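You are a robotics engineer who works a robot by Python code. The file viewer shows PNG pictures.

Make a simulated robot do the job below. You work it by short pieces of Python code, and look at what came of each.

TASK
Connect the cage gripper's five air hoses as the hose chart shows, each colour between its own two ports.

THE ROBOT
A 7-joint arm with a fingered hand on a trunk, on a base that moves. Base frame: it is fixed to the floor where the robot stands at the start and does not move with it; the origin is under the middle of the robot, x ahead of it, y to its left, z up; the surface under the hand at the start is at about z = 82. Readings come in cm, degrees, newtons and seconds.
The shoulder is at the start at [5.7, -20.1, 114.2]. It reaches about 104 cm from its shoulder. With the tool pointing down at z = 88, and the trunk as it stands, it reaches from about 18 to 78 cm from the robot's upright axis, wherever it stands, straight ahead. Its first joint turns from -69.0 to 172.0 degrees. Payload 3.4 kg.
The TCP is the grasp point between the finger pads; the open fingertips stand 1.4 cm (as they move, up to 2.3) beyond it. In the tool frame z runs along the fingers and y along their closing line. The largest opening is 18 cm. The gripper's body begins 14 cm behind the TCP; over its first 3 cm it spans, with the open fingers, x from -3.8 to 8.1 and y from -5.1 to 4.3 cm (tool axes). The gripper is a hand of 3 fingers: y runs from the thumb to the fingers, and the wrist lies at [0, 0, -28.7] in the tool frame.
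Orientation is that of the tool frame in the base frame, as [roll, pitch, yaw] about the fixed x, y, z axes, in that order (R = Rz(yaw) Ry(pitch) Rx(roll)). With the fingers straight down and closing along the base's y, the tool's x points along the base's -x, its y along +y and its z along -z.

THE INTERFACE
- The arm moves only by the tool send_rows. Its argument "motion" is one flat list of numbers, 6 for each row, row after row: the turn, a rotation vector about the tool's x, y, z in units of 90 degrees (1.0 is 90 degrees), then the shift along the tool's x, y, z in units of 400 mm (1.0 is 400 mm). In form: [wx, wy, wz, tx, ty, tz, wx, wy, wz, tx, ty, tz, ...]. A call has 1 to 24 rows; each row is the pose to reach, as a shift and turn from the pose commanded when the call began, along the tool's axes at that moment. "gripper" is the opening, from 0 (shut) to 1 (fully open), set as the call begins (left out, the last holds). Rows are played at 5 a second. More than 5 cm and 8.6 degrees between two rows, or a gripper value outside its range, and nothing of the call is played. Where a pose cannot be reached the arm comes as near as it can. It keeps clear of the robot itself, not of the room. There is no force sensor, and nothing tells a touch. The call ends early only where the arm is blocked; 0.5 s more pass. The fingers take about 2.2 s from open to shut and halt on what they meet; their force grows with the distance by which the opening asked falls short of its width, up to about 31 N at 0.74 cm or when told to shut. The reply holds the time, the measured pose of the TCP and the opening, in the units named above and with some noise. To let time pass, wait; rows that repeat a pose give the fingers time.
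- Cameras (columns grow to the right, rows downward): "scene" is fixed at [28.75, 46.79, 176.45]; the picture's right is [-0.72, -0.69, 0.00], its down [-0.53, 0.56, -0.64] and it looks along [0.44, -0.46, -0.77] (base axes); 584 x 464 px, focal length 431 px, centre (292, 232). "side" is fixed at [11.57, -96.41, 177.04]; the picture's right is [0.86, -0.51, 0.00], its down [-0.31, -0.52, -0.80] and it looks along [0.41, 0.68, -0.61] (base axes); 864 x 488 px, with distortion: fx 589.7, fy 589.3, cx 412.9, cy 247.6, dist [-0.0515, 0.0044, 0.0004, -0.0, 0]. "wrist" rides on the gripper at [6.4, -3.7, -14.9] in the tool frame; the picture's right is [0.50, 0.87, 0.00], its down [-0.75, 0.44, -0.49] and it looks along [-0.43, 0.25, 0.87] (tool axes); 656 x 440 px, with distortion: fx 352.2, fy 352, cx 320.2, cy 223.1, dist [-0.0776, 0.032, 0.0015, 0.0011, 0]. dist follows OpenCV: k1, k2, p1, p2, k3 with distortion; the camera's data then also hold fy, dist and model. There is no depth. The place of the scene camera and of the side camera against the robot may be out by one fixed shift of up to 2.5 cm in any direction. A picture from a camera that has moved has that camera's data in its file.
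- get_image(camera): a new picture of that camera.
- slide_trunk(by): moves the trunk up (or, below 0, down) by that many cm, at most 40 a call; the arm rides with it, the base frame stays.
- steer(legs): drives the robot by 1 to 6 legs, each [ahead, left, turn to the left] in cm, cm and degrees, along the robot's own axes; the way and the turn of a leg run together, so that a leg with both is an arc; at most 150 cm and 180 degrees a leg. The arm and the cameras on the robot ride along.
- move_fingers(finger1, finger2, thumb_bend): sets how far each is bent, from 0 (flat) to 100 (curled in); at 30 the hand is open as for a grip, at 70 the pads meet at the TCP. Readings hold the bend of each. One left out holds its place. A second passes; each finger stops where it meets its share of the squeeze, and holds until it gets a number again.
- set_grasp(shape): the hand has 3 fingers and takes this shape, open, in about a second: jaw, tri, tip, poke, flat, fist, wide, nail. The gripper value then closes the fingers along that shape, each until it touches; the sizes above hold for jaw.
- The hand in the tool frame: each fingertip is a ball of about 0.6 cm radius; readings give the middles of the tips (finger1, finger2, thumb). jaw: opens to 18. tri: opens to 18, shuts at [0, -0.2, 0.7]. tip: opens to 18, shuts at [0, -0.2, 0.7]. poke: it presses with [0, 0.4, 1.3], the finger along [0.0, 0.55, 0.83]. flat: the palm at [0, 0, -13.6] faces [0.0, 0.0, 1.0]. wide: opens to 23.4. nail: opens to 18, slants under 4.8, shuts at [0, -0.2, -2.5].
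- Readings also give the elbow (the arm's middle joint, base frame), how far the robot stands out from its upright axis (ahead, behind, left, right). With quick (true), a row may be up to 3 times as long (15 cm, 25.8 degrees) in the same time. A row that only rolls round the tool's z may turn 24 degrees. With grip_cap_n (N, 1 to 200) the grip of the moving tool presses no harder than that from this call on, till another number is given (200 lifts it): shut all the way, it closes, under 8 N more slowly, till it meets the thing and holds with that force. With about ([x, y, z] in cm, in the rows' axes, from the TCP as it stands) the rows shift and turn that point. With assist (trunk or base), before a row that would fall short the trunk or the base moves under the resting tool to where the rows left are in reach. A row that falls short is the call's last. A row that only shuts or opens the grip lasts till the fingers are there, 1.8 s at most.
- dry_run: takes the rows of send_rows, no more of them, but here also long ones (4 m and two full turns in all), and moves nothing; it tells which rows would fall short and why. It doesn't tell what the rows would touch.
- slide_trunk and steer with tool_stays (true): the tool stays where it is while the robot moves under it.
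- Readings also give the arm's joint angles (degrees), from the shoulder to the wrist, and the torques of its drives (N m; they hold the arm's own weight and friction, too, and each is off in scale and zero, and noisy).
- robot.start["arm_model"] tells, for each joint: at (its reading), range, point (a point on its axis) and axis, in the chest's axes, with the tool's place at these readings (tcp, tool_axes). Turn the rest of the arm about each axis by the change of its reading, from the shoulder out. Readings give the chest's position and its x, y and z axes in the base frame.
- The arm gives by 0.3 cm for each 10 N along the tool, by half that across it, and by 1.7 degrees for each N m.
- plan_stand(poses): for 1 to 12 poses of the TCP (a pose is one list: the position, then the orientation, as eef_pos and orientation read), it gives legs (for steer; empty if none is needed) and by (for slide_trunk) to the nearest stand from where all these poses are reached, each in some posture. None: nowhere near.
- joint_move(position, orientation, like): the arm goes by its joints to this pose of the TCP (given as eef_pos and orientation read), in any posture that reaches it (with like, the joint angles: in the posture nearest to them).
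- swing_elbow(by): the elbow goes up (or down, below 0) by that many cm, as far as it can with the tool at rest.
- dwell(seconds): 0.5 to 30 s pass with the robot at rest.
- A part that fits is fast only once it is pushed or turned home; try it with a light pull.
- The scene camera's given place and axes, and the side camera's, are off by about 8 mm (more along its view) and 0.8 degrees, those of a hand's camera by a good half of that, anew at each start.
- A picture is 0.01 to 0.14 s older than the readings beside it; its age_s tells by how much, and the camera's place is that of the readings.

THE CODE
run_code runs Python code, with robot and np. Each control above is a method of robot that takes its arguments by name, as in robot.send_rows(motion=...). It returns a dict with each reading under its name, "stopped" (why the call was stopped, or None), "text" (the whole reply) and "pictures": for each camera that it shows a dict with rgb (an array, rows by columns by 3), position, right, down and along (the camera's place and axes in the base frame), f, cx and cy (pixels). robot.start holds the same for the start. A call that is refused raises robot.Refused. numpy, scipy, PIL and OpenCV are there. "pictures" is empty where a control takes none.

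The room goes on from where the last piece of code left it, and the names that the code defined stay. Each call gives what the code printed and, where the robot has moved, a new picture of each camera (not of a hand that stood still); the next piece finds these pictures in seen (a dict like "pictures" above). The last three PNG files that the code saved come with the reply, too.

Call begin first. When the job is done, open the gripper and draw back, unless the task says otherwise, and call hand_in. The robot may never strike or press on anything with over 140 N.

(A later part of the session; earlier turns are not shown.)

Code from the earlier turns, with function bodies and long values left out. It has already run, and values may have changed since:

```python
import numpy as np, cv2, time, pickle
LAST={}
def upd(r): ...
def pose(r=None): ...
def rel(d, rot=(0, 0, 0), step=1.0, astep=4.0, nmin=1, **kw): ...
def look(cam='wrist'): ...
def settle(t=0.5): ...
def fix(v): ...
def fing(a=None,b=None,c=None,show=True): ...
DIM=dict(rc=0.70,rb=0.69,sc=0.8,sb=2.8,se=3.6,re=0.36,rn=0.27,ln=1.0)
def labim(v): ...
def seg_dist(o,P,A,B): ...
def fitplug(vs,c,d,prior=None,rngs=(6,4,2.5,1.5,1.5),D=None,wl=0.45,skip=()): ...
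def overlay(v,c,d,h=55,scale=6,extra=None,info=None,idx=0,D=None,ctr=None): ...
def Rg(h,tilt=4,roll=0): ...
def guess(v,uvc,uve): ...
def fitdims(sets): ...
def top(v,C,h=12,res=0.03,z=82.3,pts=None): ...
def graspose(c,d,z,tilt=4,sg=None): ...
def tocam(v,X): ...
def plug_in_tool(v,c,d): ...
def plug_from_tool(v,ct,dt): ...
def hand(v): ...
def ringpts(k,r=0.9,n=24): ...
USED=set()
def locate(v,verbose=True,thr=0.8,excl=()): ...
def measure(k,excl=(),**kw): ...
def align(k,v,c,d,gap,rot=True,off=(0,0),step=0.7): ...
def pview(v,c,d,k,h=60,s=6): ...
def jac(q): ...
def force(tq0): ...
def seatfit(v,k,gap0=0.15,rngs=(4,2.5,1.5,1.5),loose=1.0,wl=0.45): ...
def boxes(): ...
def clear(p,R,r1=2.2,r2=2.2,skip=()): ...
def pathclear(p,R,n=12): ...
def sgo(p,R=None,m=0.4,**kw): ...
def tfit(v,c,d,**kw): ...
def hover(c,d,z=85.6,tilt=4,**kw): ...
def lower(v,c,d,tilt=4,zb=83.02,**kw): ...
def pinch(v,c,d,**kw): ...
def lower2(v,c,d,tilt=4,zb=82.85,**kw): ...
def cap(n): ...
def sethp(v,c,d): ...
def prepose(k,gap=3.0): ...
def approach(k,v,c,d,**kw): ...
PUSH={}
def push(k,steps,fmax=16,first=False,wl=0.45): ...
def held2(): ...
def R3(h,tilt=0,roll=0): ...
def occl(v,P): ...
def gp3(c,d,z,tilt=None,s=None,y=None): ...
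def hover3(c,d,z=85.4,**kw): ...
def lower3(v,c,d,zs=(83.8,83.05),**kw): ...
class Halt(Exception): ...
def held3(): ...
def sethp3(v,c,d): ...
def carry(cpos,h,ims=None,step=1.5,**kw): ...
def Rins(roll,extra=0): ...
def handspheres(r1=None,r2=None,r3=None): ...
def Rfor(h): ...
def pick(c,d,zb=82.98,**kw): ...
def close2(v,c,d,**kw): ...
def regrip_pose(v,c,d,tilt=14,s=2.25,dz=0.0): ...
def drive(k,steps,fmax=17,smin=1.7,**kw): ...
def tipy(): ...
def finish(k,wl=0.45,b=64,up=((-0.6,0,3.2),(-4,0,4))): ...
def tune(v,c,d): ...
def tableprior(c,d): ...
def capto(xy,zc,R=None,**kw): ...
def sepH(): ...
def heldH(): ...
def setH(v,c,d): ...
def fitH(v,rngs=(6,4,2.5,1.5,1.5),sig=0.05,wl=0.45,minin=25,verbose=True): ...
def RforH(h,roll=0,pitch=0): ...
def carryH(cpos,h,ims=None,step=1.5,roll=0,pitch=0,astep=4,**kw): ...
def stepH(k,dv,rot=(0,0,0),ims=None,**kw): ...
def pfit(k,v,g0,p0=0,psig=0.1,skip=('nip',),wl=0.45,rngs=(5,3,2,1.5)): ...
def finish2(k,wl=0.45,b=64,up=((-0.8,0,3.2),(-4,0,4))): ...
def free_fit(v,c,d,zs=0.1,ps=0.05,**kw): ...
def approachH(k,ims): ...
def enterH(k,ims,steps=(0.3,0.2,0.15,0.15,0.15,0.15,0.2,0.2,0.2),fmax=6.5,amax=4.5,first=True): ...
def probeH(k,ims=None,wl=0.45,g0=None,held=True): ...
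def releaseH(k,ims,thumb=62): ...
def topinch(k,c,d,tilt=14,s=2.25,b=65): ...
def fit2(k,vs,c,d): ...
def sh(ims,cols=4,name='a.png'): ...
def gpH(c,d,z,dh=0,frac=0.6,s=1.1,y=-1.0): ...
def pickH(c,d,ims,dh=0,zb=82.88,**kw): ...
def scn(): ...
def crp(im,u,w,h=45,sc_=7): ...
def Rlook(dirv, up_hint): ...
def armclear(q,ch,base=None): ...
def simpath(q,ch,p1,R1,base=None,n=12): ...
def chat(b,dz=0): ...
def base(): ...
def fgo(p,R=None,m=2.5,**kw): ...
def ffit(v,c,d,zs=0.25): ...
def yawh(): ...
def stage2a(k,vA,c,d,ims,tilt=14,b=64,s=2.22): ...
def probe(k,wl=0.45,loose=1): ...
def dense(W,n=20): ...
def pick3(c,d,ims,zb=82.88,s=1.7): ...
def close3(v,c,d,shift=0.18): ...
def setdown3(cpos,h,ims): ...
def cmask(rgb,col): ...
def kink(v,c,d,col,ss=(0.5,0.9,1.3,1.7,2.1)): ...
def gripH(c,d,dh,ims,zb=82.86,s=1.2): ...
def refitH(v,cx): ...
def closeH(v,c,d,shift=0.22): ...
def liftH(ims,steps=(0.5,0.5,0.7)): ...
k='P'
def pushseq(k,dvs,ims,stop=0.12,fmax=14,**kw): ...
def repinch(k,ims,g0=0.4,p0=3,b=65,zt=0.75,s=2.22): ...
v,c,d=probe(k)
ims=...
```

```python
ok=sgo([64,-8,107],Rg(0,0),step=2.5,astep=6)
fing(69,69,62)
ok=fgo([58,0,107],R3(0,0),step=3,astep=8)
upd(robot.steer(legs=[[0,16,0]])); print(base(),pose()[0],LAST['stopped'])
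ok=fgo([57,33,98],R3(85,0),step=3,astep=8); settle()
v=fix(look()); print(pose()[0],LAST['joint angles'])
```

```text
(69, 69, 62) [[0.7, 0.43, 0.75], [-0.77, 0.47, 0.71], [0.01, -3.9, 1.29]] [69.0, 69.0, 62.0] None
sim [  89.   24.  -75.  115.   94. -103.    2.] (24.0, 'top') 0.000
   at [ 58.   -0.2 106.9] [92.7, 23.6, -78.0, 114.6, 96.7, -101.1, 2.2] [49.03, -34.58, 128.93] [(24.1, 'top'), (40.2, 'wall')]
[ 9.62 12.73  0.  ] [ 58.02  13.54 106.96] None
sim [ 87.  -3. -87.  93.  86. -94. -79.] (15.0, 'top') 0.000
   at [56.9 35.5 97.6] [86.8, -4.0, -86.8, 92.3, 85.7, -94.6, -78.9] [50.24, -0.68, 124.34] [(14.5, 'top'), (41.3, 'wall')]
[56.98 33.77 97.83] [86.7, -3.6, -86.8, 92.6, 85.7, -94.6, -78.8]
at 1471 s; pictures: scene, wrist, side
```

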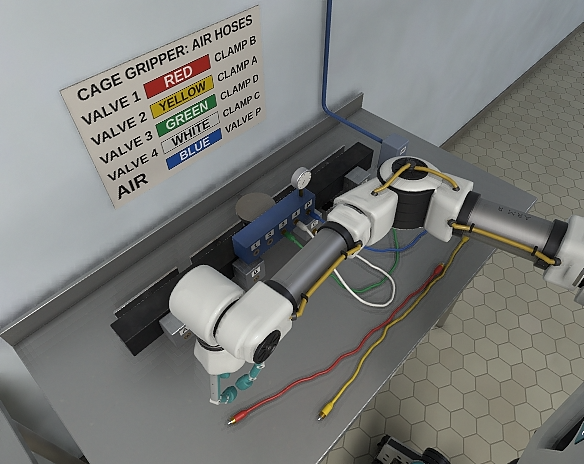

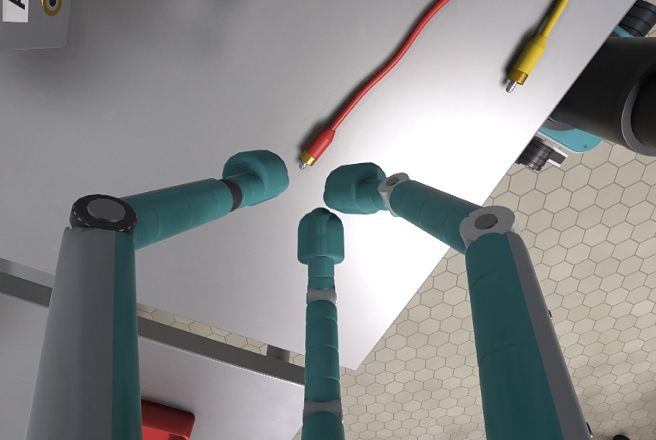

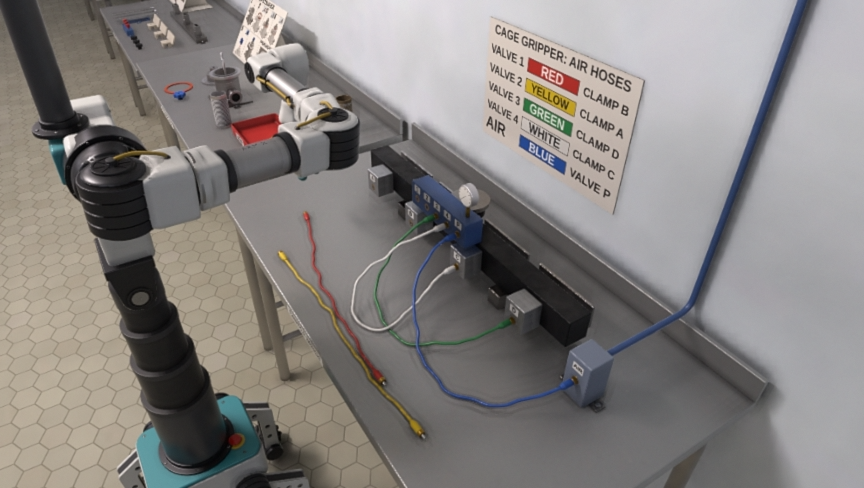

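```python
ims=[]
c,d=guess(v,(306,161),(331,129)); c,d=tfit(v,c,d); ims.append(overlay(v,c,d,50,4))
p,R=gpH(c,d,85.6,0,s=1.2)
ok=sgo(p+[0,0,3],R,step=2) and sgo(p,R,step=1.5); settle(); v=fix(look()); c,d=tfit(v,c,d); ims.append(overlay(v,c,d,50,4))
print(DIM)
dh=kink(v,c,d,'red')
sh(ims,2,'a.png')
```

```text
table plug [56.763 36.715 82.629] [76.915 -0.162] inl 60 60
table plug [56.852 36.744 82.659] [76.874 -0.599] inl 55 56
{'rc': 0.665, 'rb': 0.675, 'sc': 0.79, 'sb': 2.8, 'se': 3.6, 're': 0.38, 'rn': 0.26, 'ln': 1.0}
kink -0.9 off0 -0.01 [0.   0.02 0.   0.02 0.03] w [0.51 0.54 0.54 0.54 0.54]
at 1476 s; pictures: scene, wrist, side, a.png
```

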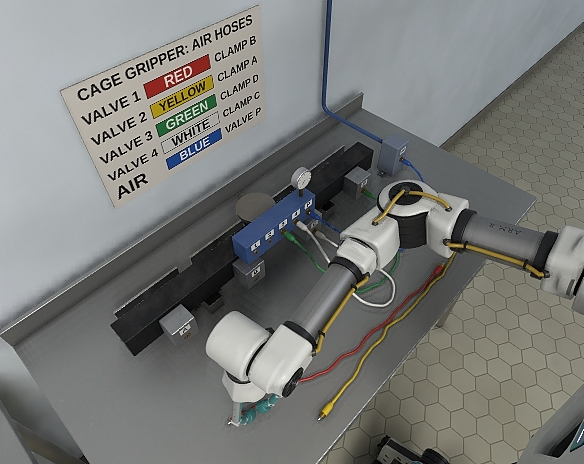

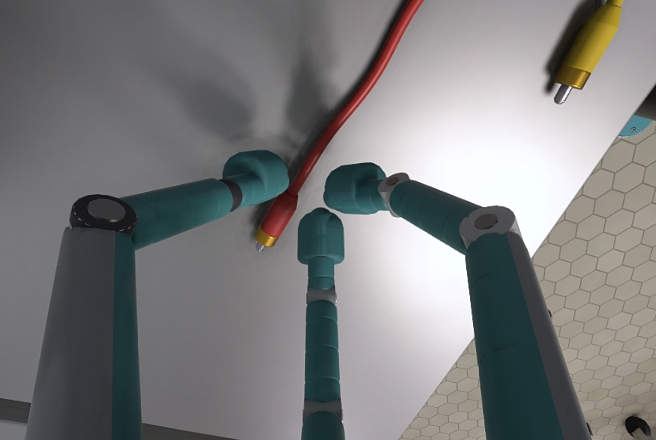

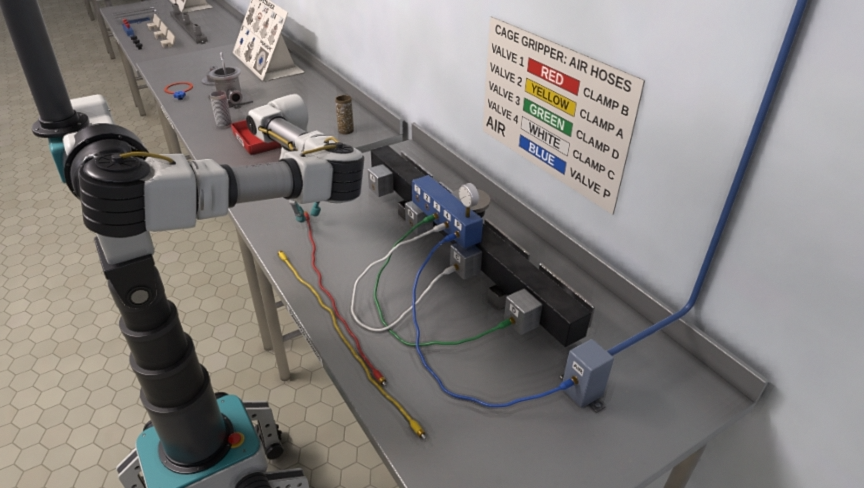

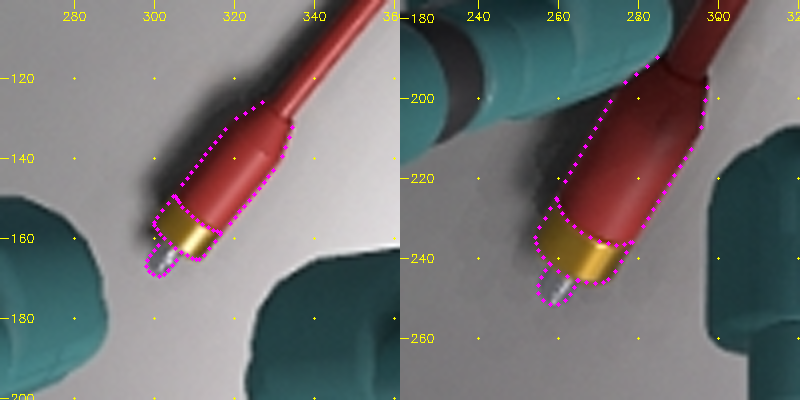

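```python
ims=[]
try:
    v,c,d=pickH(c,d,ims,dh=0,zb=82.86,s=1.2)
    tune(v,c,d); c,d=tfit(v,c,d)
    v,c,d=closeH(v,c,d); ims.append(overlay(v,c,d,70,4))
    im2=[]; v,c,d=liftH(im2)
except Halt as e: print('HALT',e)
sh(ims,3,'a.png'); sh(im2,3,'b.png')
```

```text
clear [(14.39, 'clampA', 42), (19.72, 'beam', 42), (20.19, 'clampB', 49)]
table plug [56.881 36.742 82.664] [77.023 -0.455] inl 56 56
table plug [56.845 36.776 82.656] [77.078 -0.327] inl 60 60
  in tool (array([-4.797, -0.991,  1.82 ]), array([-1.   ,  0.001,  0.009])) tcp [54.8   32.319 84.46 ] [20.51, -2.29, 9.5, 2.17] [[0.7, 0.43, 0.75], [-0.77, 0.47, 0.71], [-0.03, -2.41, 0.8]]
table plug [56.819 36.817 82.663] [76.954 -0.233] inl 59 60
  in tool (array([-4.752, -1.036,  0.946]), array([-1.   , -0.002,  0.008])) tcp [54.746 32.413 83.589] [20.17, -2.76, 9.32, 2.2] [[0.7, 0.43, 0.75], [-0.77, 0.47, 0.71], [-0.03, -2.41, 0.8]]
0.665 [56.82 36.69 82.8 ] [77.2 -1.6]
0.675 [56.82 36.82 82.65] [77.  -0.5]
0.685 [56.82 36.95 82.5 ] [76.8  0.5]
0.695 [56.82 37.08 82.35] [76.7  1.5]
0.705 [56.81 37.22 82.2 ] [76.6  2.6]
rb 0.675
table plug [56.819 36.817 82.663] [76.954 -0.233] inl 59 60
(71, 71, 71) [[0.59, 0.52, 0.57], [-0.44, 0.53, 0.76], [-0.08, -1.07, 0.85]] [70.0, 70.0, 69.0] None
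[[0.59, 0.52, 0.57], [-0.44, 0.53, 0.76], [-0.08, -1.07, 0.85]] sep 1.60
table plug [56.602 36.786 82.66 ] [74.383 -0.401] inl 51 54
  grip in tool [-4.739 -0.498  0.899] [-0.999 -0.048  0.01 ] joint [-1.143 -0.327  0.862]
t 1485.0 in hand c [-4.74 -0.47  1.18] jt [-1.16 -0.32  0.86] yaw/tilt -2.4 5.1 | world [56.51 36.8  82.87] hp [74.8 -4.9] inl 51 52 sep 1.60
t 1486.6 in hand c [-4.7  -0.51  1.09] jt [-1.11 -0.31  0.85] yaw/tilt -3.1 3.9 | world [56.51 36.71 83.41] hp [74.  -3.7] inl 51 52 sep 1.48
t 1488.5 in hand c [-4.69 -0.52  1.08] jt [-1.1  -0.34  0.83] yaw/tilt -2.9 4.1 | world [56.47 36.72 84.18] hp [74.3 -3.9] inl 54 54 sep 1.48
at 1488 s; pictures: scene, wrist, side, a.png, b.png
```

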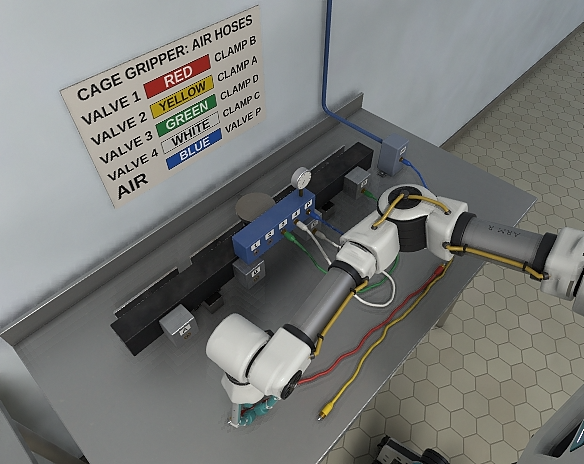

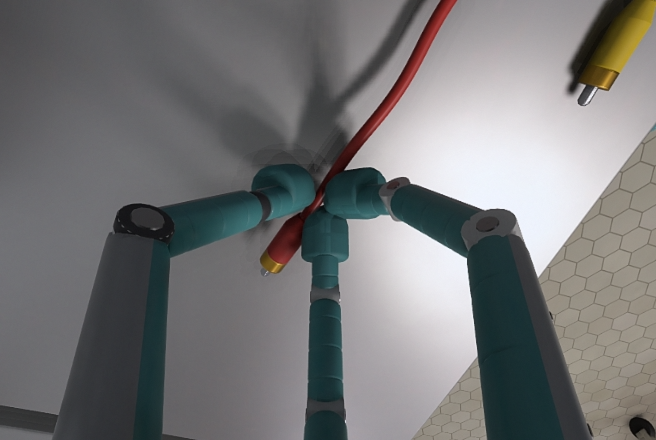

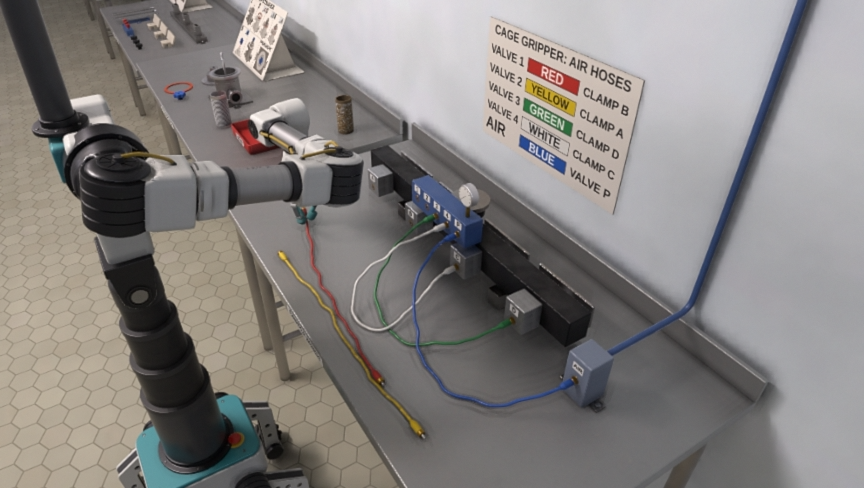

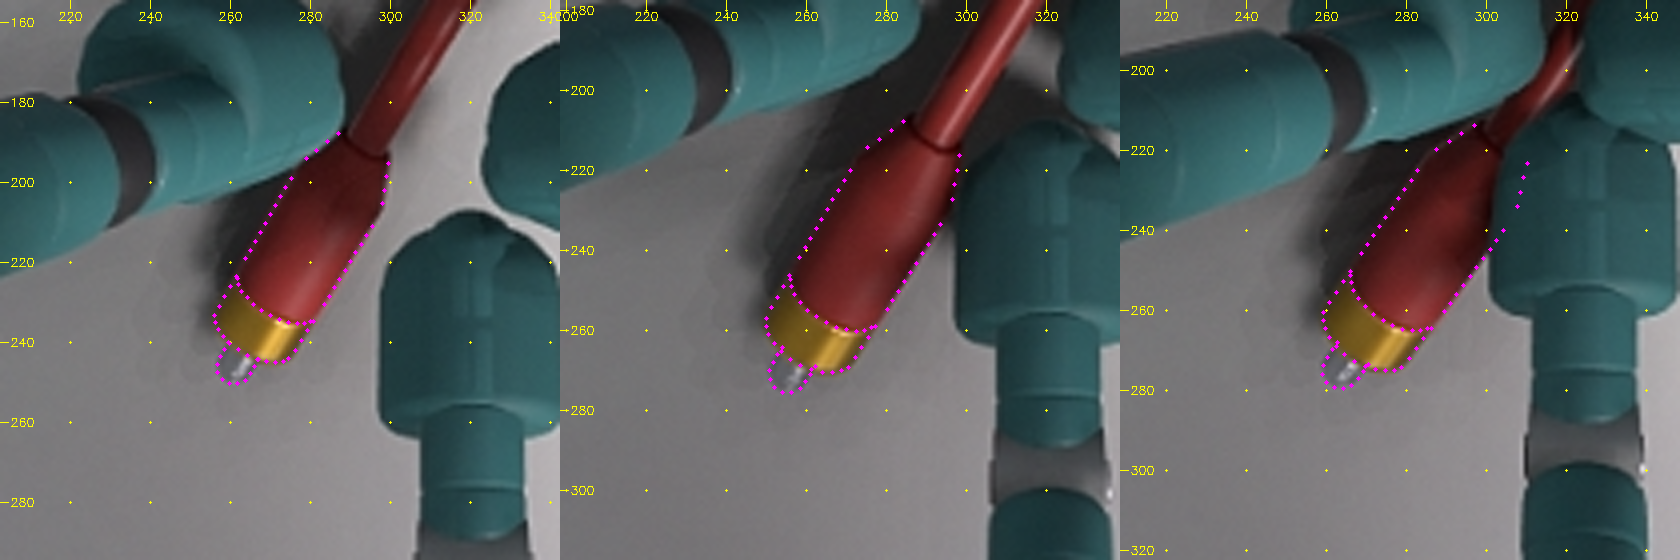

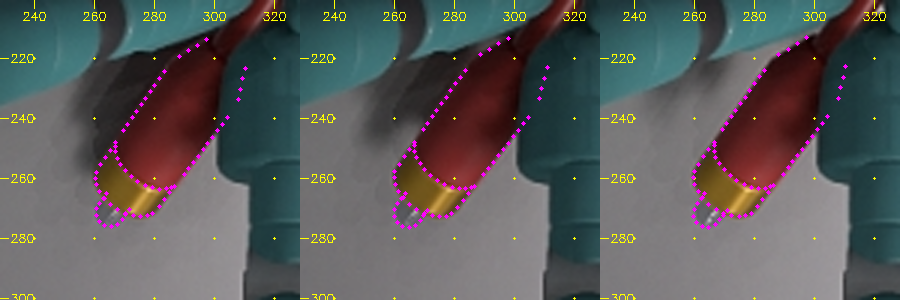

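```python
ims=[]; k='B'
try:
    v,c,d=carryH([62,32,88],62,ims,step=1.2)
    v,c,d=carryH([67.5,22,89],35,ims,step=1.2)
    v,c,d=carryH([70.5,13.5,88.5],10,ims,step=1.2)
except Halt as e: print('HALT',e)
sh(ims,4,'a.png'); print(LAST['joint angles'])
```

```text
t 1490.1 in hand c [-4.68 -0.77  1.04] jt [-1.1  -0.37  0.84] yaw/tilt -6.3 3.2 | world [62.29 31.78 87.92] hp [58.6  0.8] inl 54 54 sep 1.56
t 1492.2 in hand c [-4.67 -0.87  1.02] jt [-1.1  -0.4   0.84] yaw/tilt -7.5 2.8 | world [67.27 21.91 88.98] hp [33.5  0.2] inl 54 54 sep 1.52
t 1493.9 in hand c [-4.67 -0.93  1.  ] jt [-1.11 -0.41  0.86] yaw/tilt -8.3 2.3 | world [70.43 13.34 88.49] hp [9.2 0.2] inl 54 54 sep 1.52
[77.6, 25.2, -87.6, 104.4, 74.6, -88.5, -28.4]
at 1494 s; pictures: scene, wrist, side, a.png
```

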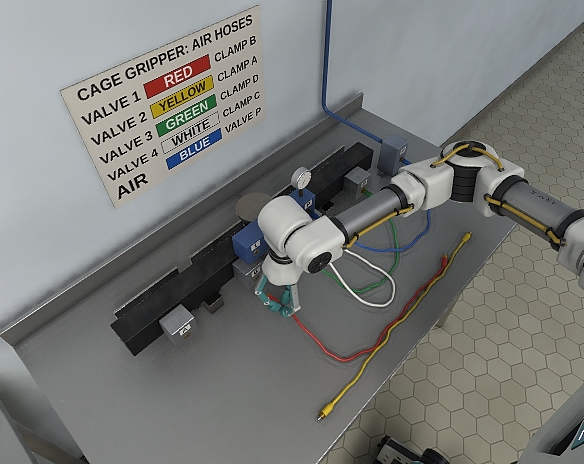

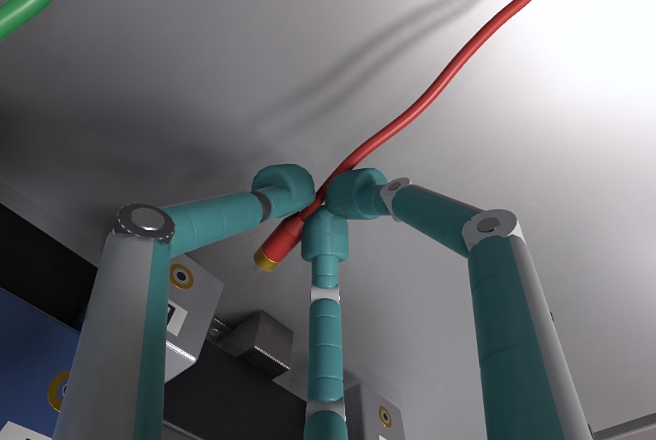

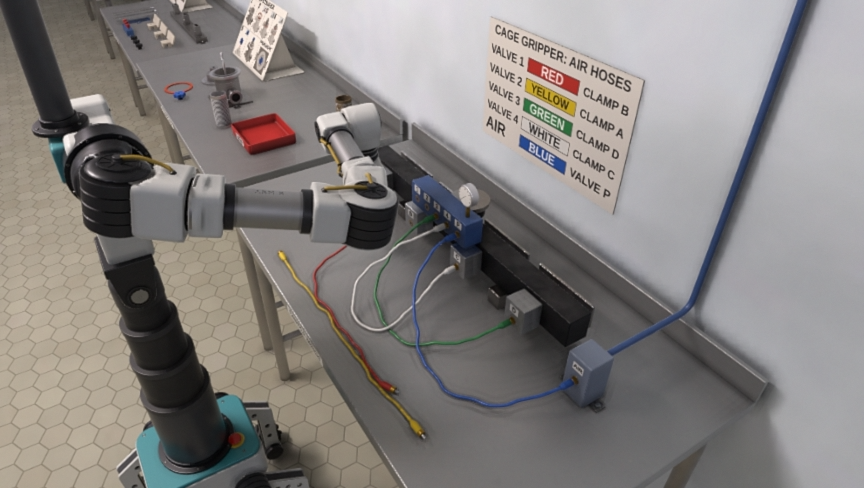

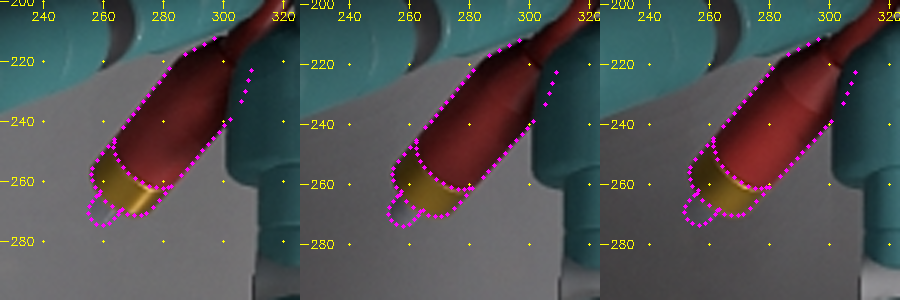

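```python
ims=[]
try:
    v,c,d=carryH([72.6,11.25,87.6],0,ims,step=1.0)
    v,c,d=approachH(k,ims)
except Halt as e: print('HALT',e)
sh(ims[1:],4,'a.png'); print(clear(pose()[0]+[1.5,0,0],pose()[1]))
```

```text
t 1495.0 in hand c [-4.69 -0.8   1.01] jt [-1.11 -0.38  0.86] yaw/tilt -6.7 2.4 | world [72.76 11.56 87.87] hp [1.8 0.4] inl 54 55 sep 1.52
locate ['A', 'B', '2'] [-0.003 -0.015 -0.053  0.002  0.017 -0.033] res [-0.02  0.01  0.01  0.   -0.   -0.01]
t 1495.5 in hand c [-4.69 -0.8   1.02] jt [-1.12 -0.38  0.86] yaw/tilt -6.7 2.5 | world [72.76 11.52 87.77] hp [1.9 0.2] inl 53 54 sep 1.52
  port B collar gap 3.17 tip off y,z [0.291 0.254] collar off [0.264 0.251] hp [1.884 0.221]
  move [ 0.977 -0.095 -0.232] rot [ 0.     0.221 -1.984]
locate ['B', '2'] [-0.019 -0.015 -0.046  0.02   0.015 -0.014] res [ 0.01  0.03 -0.01 -0.03]
t 1497.0 in hand c [-4.7  -0.75  1.04] jt [-1.13 -0.37  0.87] yaw/tilt -6.1 2.7 | world [73.72 11.33 87.48] hp [ 0.4 -0.1] inl 52 53 sep 1.52
  port B collar gap 2.21 tip off y,z [ 0.084 -0.034] collar off [ 0.078 -0.033] hp [ 0.415 -0.118]
  move [ 0.66  -0.083  0.034] rot [0. 0. 0.]
locate ['B', '2'] [-0.031 -0.076 -0.02   0.053  0.002 -0.045] res [ 0.04  0.08 -0.03 -0.06]
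t 1498.2 in hand c [-4.7  -0.73  1.04] jt [-1.12 -0.36  0.86] yaw/tilt -5.9 2.8 | world [74.4  11.28 87.51] hp [ 0.6 -0.2] inl 52 52 sep 1.52
  port B collar gap 1.53 tip off y,z [ 0.031 -0.007] collar off [ 0.022 -0.004] hp [ 0.623 -0.227]
[(0.98, 'clampB', 22), (2.15, 'valve', 26), (4.16, 'plug3', 42)]
at 1498 s; pictures: scene, wrist, side, a.png
```

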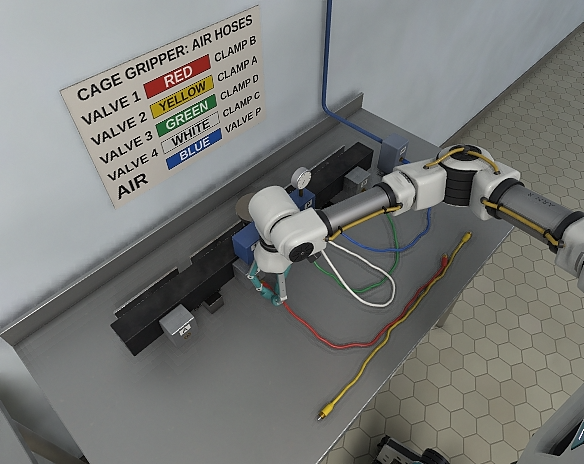

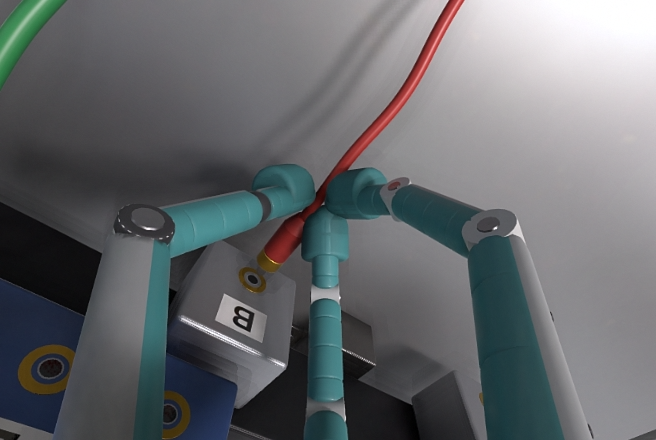

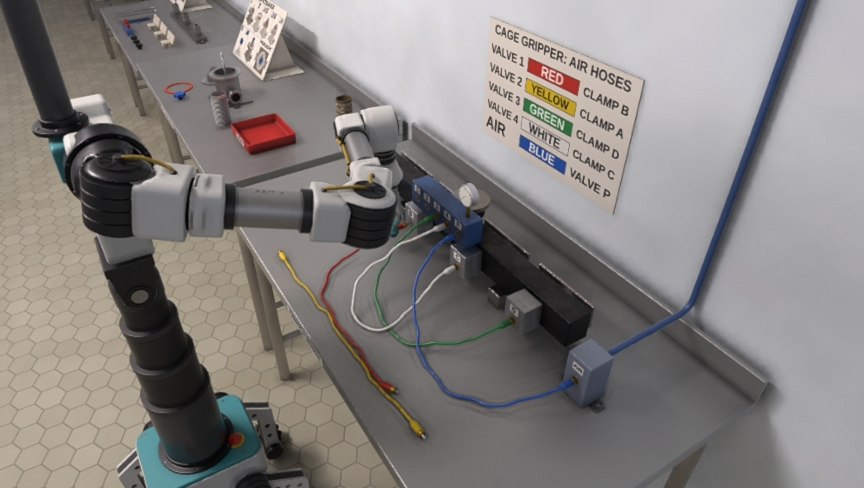

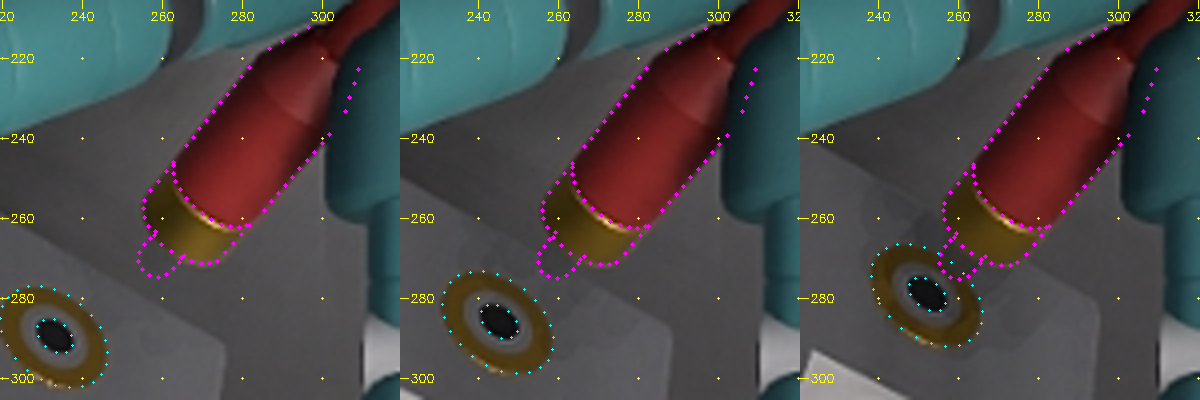

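```python
ims=[]
try:
    v,c,d=enterH(k,ims)
except Halt as e: print('HALT',e)
sh(ims[-6:],3,'a.png')
```

```text
gap 1.12 off [ 0.01 -0.07] hp [ 1.1 -0.8] F [-0.  -0.3  0.1] | c [-4.71 -0.7   1.07] jt [-1.13 -0.36  0.86] tips [ 0.46  0.59  0.78 -0.44  0.53  0.76 -0.08 -0.96  0.75] tcp [70.01 11.42 88.3 ]
gap 1.06 off [ 0.12 -0.08] hp [ 1.3 -1.1] F [-0.  -0.1  0.5] | c [-4.72 -0.69  1.09] jt [-1.14 -0.36  0.86] tips [ 0.46  0.59  0.78 -0.44  0.53  0.76 -0.08 -0.96  0.75] tcp [70.07 11.52 88.31]
gap 0.86 off [ 0.05 -0.01] hp [ 0.6 -1.3] F [ 0.6  0.1 -0.1] | c [-4.69 -0.74  1.1 ] jt [-1.12 -0.37  0.85] tips [ 0.46  0.59  0.78 -0.44  0.53  0.76 -0.08 -0.96  0.75] tcp [70.28 11.5  88.39]
gap 0.82 off [-0.05 -0.02] hp [ 0.6 -0.6] F [ 2.  -0.   0.8] | c [-4.66 -0.72  1.06] jt [-1.09 -0.35  0.86] tips [ 0.46  0.59  0.78 -0.44  0.53  0.76 -0.08 -0.96  0.75] tcp [70.35 11.39 88.35]
gap 0.69 off [ 0.07 -0.01] hp [0.6 0.1] F [2.9 0.1 0.7] | c [-4.64 -0.71  1.01] jt [-1.06 -0.34  0.86] tips [ 0.46  0.59  0.78 -0.44  0.53  0.76 -0.08 -0.96  0.75] tcp [70.51 11.5  88.32]
gap 0.73 off [0.03 0.04] hp [-0.7  0. ] F [4.3 0.2 0.7] | c [-4.59 -0.77  1.02] jt [-1.02 -0.32  0.86] tips [ 0.46  0.59  0.78 -0.51  0.52  0.62 -0.08 -0.96  0.75] tcp [70.51 11.52 88.37]
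gap 0.54 off [ 0.05 -0.02] hp [-1.2  0.7] F [5.4 0.1 0.8] | c [-4.55 -0.78  0.98] jt [-0.99 -0.29  0.87] tips [ 0.65  0.62  0.77 -0.51  0.52  0.62 -0.08 -0.96  0.75] tcp [70.74 11.55 88.27]
gap 0.45 off [-0.14 -0.05] hp [ 4.1 -0.6] F [ 5.7 -0.2 -0.3] | c [-4.46 -0.77  1.05] jt [-0.87 -0.61  0.86] tips [ 0.56  0.44  0.69 -0.37  0.3   0.61  0.02 -1.13  0.75] tcp [70.92 11.35 88.32]
gap 0.29 off [-0.05 -0.13] hp [ 2.8 -2.8] F [3.3 0.5 1.9] | c [-4.39 -0.63  1.17] jt [-0.81 -0.4   0.84] tips [ 0.57  0.3   0.69 -0.27  0.41  0.56  0.02 -1.07  0.82] tcp [71.16 11.33 88.36]
at 1508 s; pictures: scene, wrist, side, a.png
```

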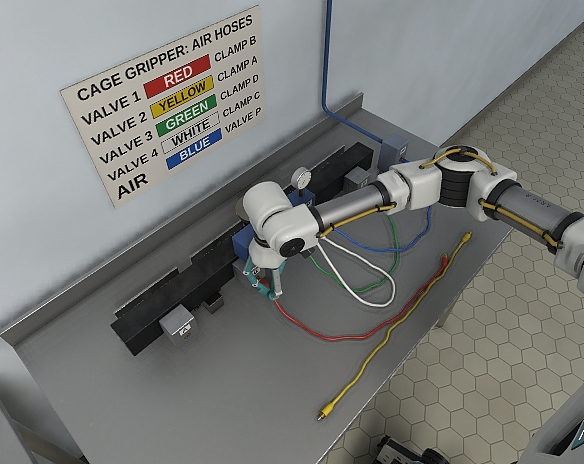

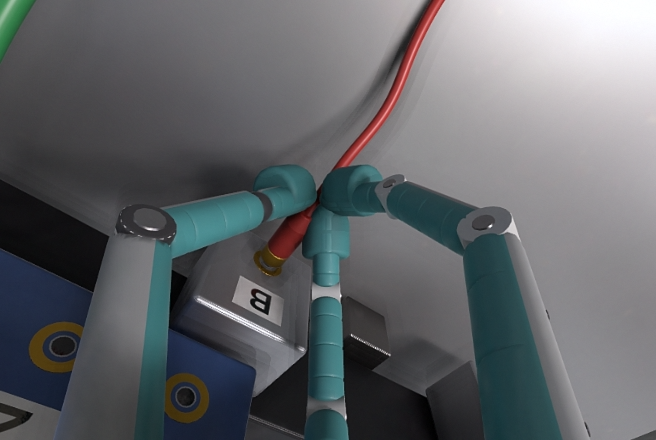

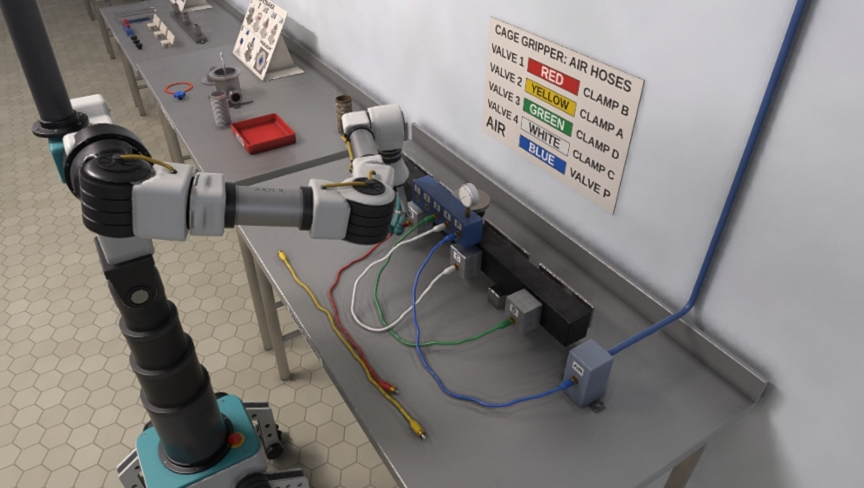

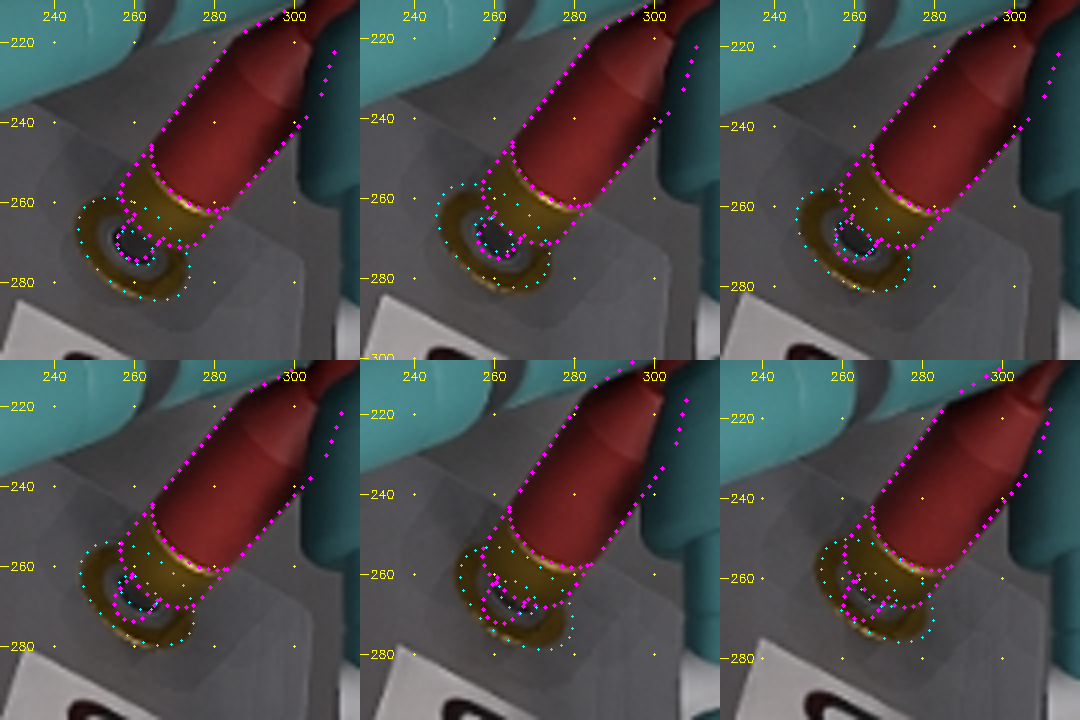

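```python
ims=[]
try:
    PUSH['gap']=0.5
    fing(69,69,67,show=False); settle(); v,c,d=probeH(k,ims,held=False)
    fing(69,69,63,show=False); settle(); v,c,d=probeH(k,ims,held=False)
except Halt as e: print('HALT',e)
sh(ims[-6:],3,'a.png')
```

```text
gap 0.28 off [-0.08 -0.02] hp [4.4 4.5] inl 26 27 F [ 1.2 -0.6  0.3] | c [-4.27 -0.64  1.11] jt [-0.67 -0.51  1.23] tips [ 0.75  0.36  0.71 -0.53  0.37  0.84 -0.05 -1.3   0.85] sep 1.67 tcp [71.29 11.32 88.41]
gap 0.41 off [-0.15 -0.03] hp [5.6 4.5] inl 33 33 F [ 0.  -0.6  0.8] | c [-4.11 -0.73  1.06] jt [-0.51 -0.67  1.18] tips [ 0.79  0.48  0.61 -0.81  0.43  0.78  0.   -2.38  0.67] sep 2.83 tcp [71.31 11.35 88.36]
at 1512 s; pictures: scene, wrist, side, a.png
```

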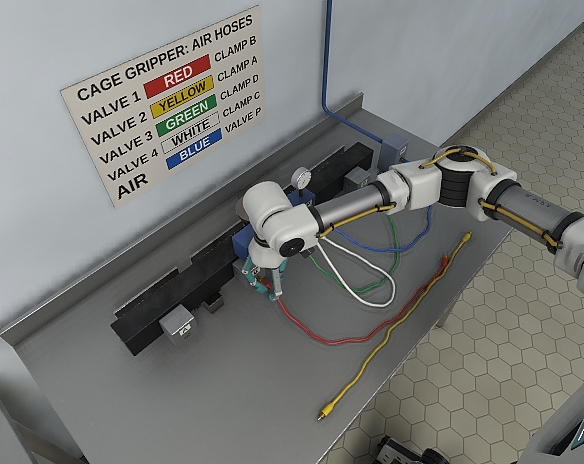

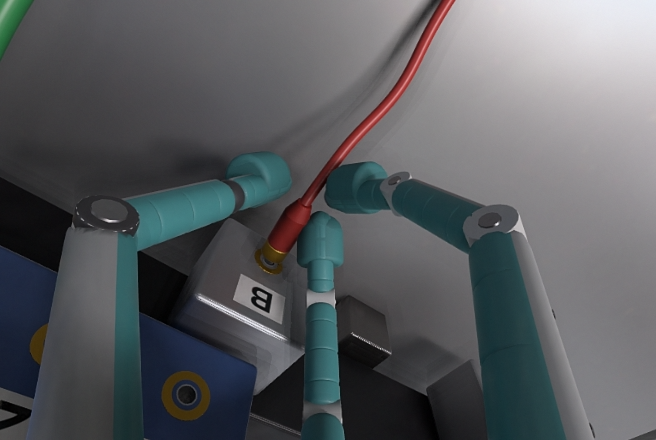

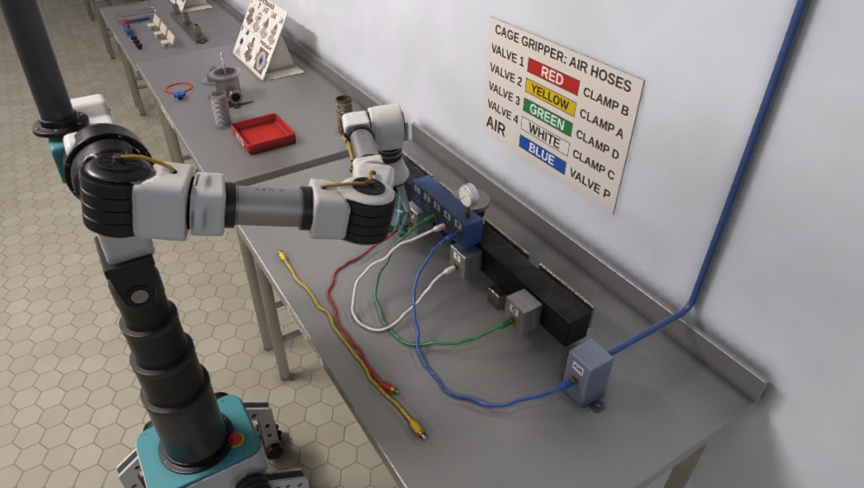

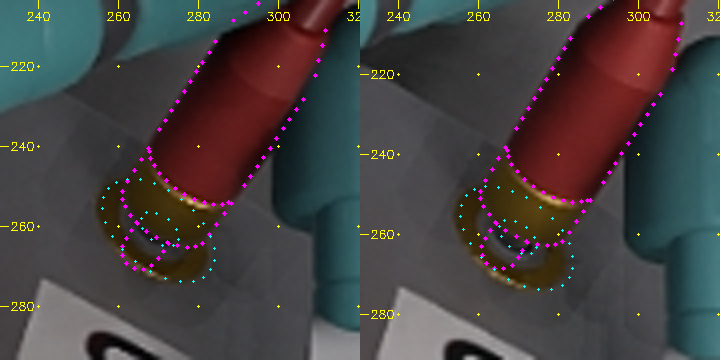

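```python
def releaseH(k,ims,thumb=62):
    for i in range(8):
        F=force(PUSH['tq0'])[0]
        if F<1.2: break
        rel([-min(0.35,max(0.08,F*0.05)),0,0],step=0.25); settle()
    v,c,d=probeH(k,ims)
    fing(69,69,66,show=False); fing(69,69,thumb,show=False); settle(); v,c,d=probeH(k,ims,held=False)
    rel([-0.3,0.15,0.7],step=0.4); rel([-1.5,0,2.5],step=1.0); settle(); v,c,d=probeH(k,ims,held=False)
    return v,c,d
ims=[]
try:
    rel([-0.3,0.2,0.7],step=0.4); rel([-1.5,0,2.5],step=1.0); settle(); v,c,d=probeH(k,ims,held=False); vA=v
    v,c,d=stage2a(k,vA,c,d,ims,tilt=14,b=64)
    c2,d2=pfit(k,v,0.5,5.5); ims.append(pview(v,c2,d2,k,45,4))
except Halt as e: print('HALT',e)
sh(ims[-6:],4,'a.png'); print(hand(v)[0],clear(pose()[0],pose()[1]))
```

```text
gap 0.48 off [-0.08 -0.04] hp [4.4 4.5] inl 36 36 F [0.2 0.1 0.1] | c [-5.7  -1.08  4.35] jt [-2.11 -0.95  4.47] tips [ 0.79  0.48  0.61 -0.78  0.39  0.76 -0.05 -2.31  0.72] sep 2.75 tcp [69.47 11.58 91.57]
(64, 64, 0) [[1.78, 1.0, 0.66], [-1.82, 0.95, 0.7], [0.02, -11.63, -0.44]] [64.0, 64.0, 31.0] None
gap 0.56 off [-0.07 -0.06] hp [5.3 2.9] inl 84 96 c [0.   2.95 3.41] at y=.62 [-0.22  0.62  2.96]
clear [(0.76, 'clampB', 3), (2.34, 'valve', 22), (3.52, 'plug3', 26)]
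gap 0.56 off [-0.08 -0.04] hp [5.3 1.9] inl 102 105 c [0.3  2.58 1.72] at y=.62 [0.12 0.62 1.3 ]
clear [(0.77, 'clampB', 3), (2.38, 'valve', 23), (3.51, 'plug3', 26)]
gap 0.53 off [-0.09 -0.02] hp [5.1 1.2] inl 100 116 c [0.2  2.72 1.25] at y=.62 [0.01 0.62 0.77]
[ 0.056 -0.176 -0.3  ] [[1.78, 1.0, 0.66], [-1.82, 0.95, 0.7], [0.03, -13.82, -1.44]]
gap 0.48 off [-0.07 -0.01] hp [5.4 1.2] inl 60 60 c [0.22 2.77 1.25] at y=.62 [0.01 0.62 0.76]
[72.457 10.961 88.039] [(0.78, 'clampB', 3), (2.41, 'valve', 23), (3.42, 'plug3', 26)]
at 1526 s; pictures: scene, wrist, side, a.png
```

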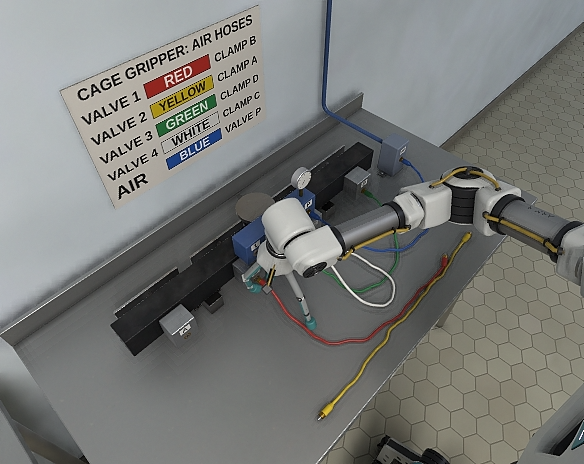

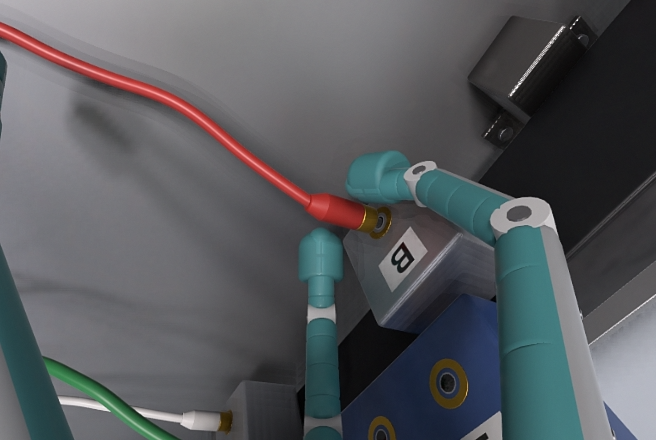

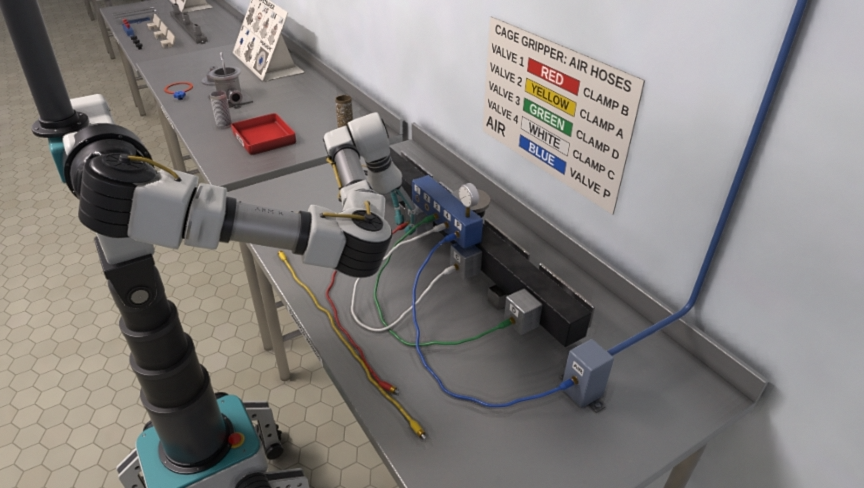

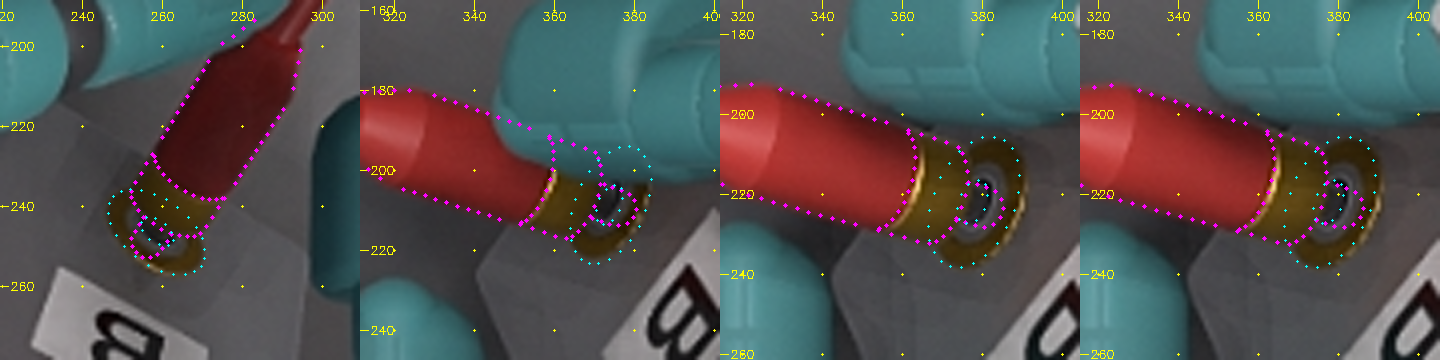

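```python
ims=[]
rel([-0.03,0.02,-0.04],step=0.3); settle()
PUSH['tq0']=np.array(LAST['joint torques']); fing(70,70); settle(); v,c,d=probe(k); ims.append(pview(v,c,d,k,45,4))
v,c,d=pushseq(k,[[0.35,0.15,0.06],[0.35,0.1,0.06]],ims)
sh(ims,4,'a.png')
```

```text
(70, 70, None) [[1.14, 0.41, 0.97], [-0.92, 0.48, 1.05], [0.03, -13.82, -1.44]] [67.0, 68.0, 2.0] None
gap 0.62 inl 25 off [-0.04 -0.08] hp [3.7 5.3] F [-3.  -1.  -1.3] tips [ 1.14  0.41  0.97 -0.92  0.48  1.05] s 2.20 piv [0.05 0.96] tcp [72.42 11.01 88.05]
gap 0.48 inl 23 off [-0.08 -0.1 ] hp [2.8 7.9] F [0.7 0.2 0. ] tips [ 1.07  0.29  0.98 -0.89  0.29  1.06] s 2.19 piv [-0.    0.95] tcp [72.76 11.07 87.96]
gap 0.58 inl 28 off [-0.   -0.08] hp [0.2 5.8] F [ 3.3 -0.   0.4] tips [ 1.12  0.2   0.99 -1.06  0.    0.87] s 2.13 piv [0.02 0.92] tcp [72.89 11.22 88.09]
at 1531 s; pictures: scene, wrist, side, a.png
```

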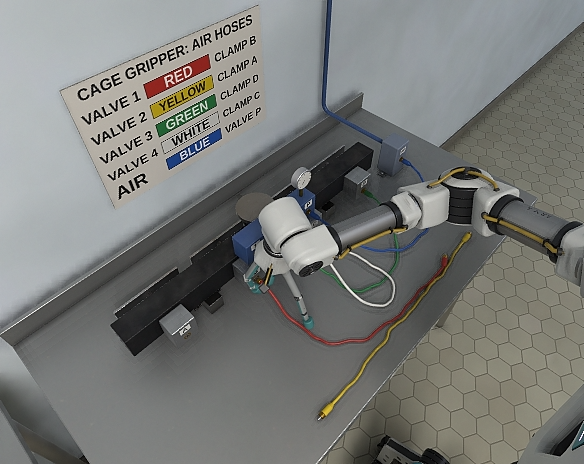

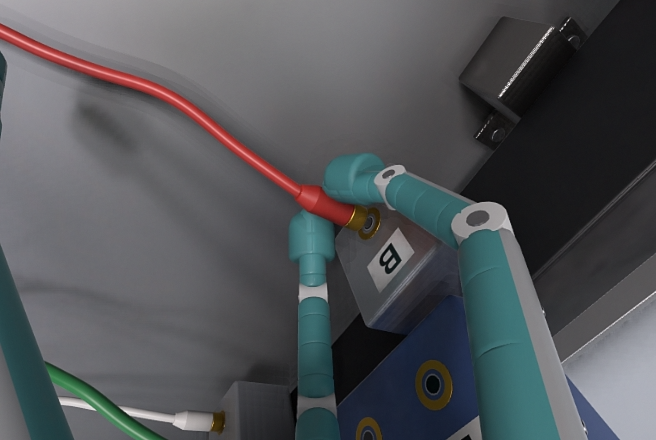

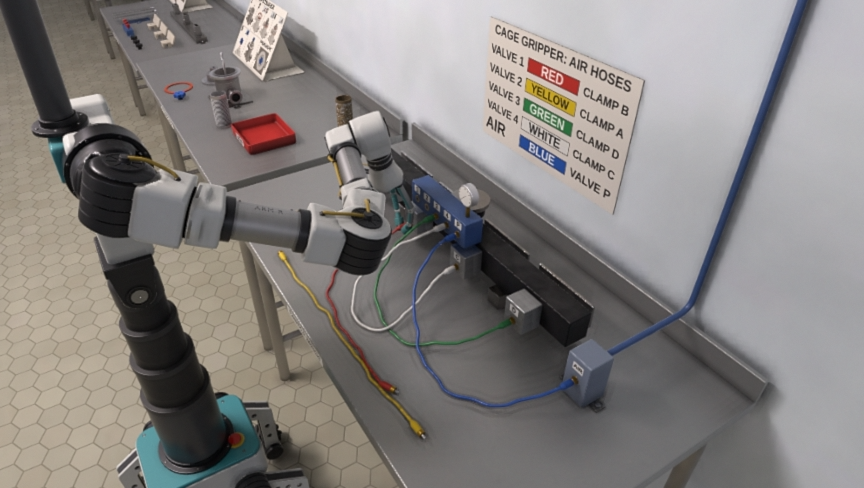

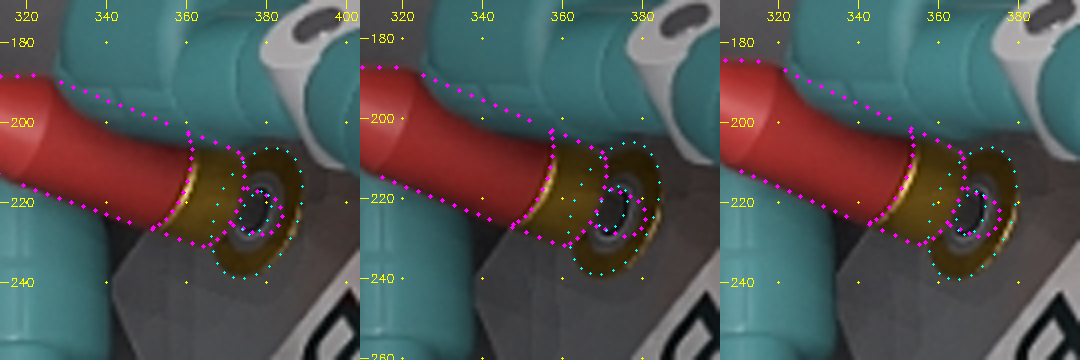

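```python
ims=[]
v,c,d=pushseq(k,[[0.3,0.0,0.15],[0.35,0,0.1],[0.3,0,0.03],[0.25,0,0.0]],ims)
sh(ims,4,'a.png')
```

```text
gap 0.55 inl 24 off [ 0.03 -0.07] hp [-2.  4.] F [ 5.6 -1.   0.7] tips [ 1.11  0.04  1.01 -0.87 -0.13  0.95] s 2.05 piv [0.08 0.9 ] tcp [73.12 11.27 88.18]
gap 0.53 inl 24 off [ 0.05 -0.04] hp [-3.2  3.4] F [ 7.9 -1.   0.5] tips [ 1.19 -0.26  0.94 -0.94 -0.41  0.79] s 2.14 piv [0.13 0.83] tcp [73.36 11.3  88.23]
gap 0.40 inl 25 off [ 0.03 -0.05] hp [-3.4  3.6] F [ 8.9 -1.1  1.1] tips [ 1.21 -0.24  0.92 -0.89 -0.46  0.79] s 2.03 piv [0.12 0.87] tcp [73.61 11.28 88.27]
gap 0.39 inl 25 off [ 0.04 -0.05] hp [-3.6  3.2] F [10.8 -1.1  0.7] tips [ 1.21 -0.41  0.91 -0.9  -0.72  0.75] s 2.07 piv [0.16 0.79] tcp [73.8  11.26 88.25]
at 1537 s; pictures: scene, wrist, side, a.png
```

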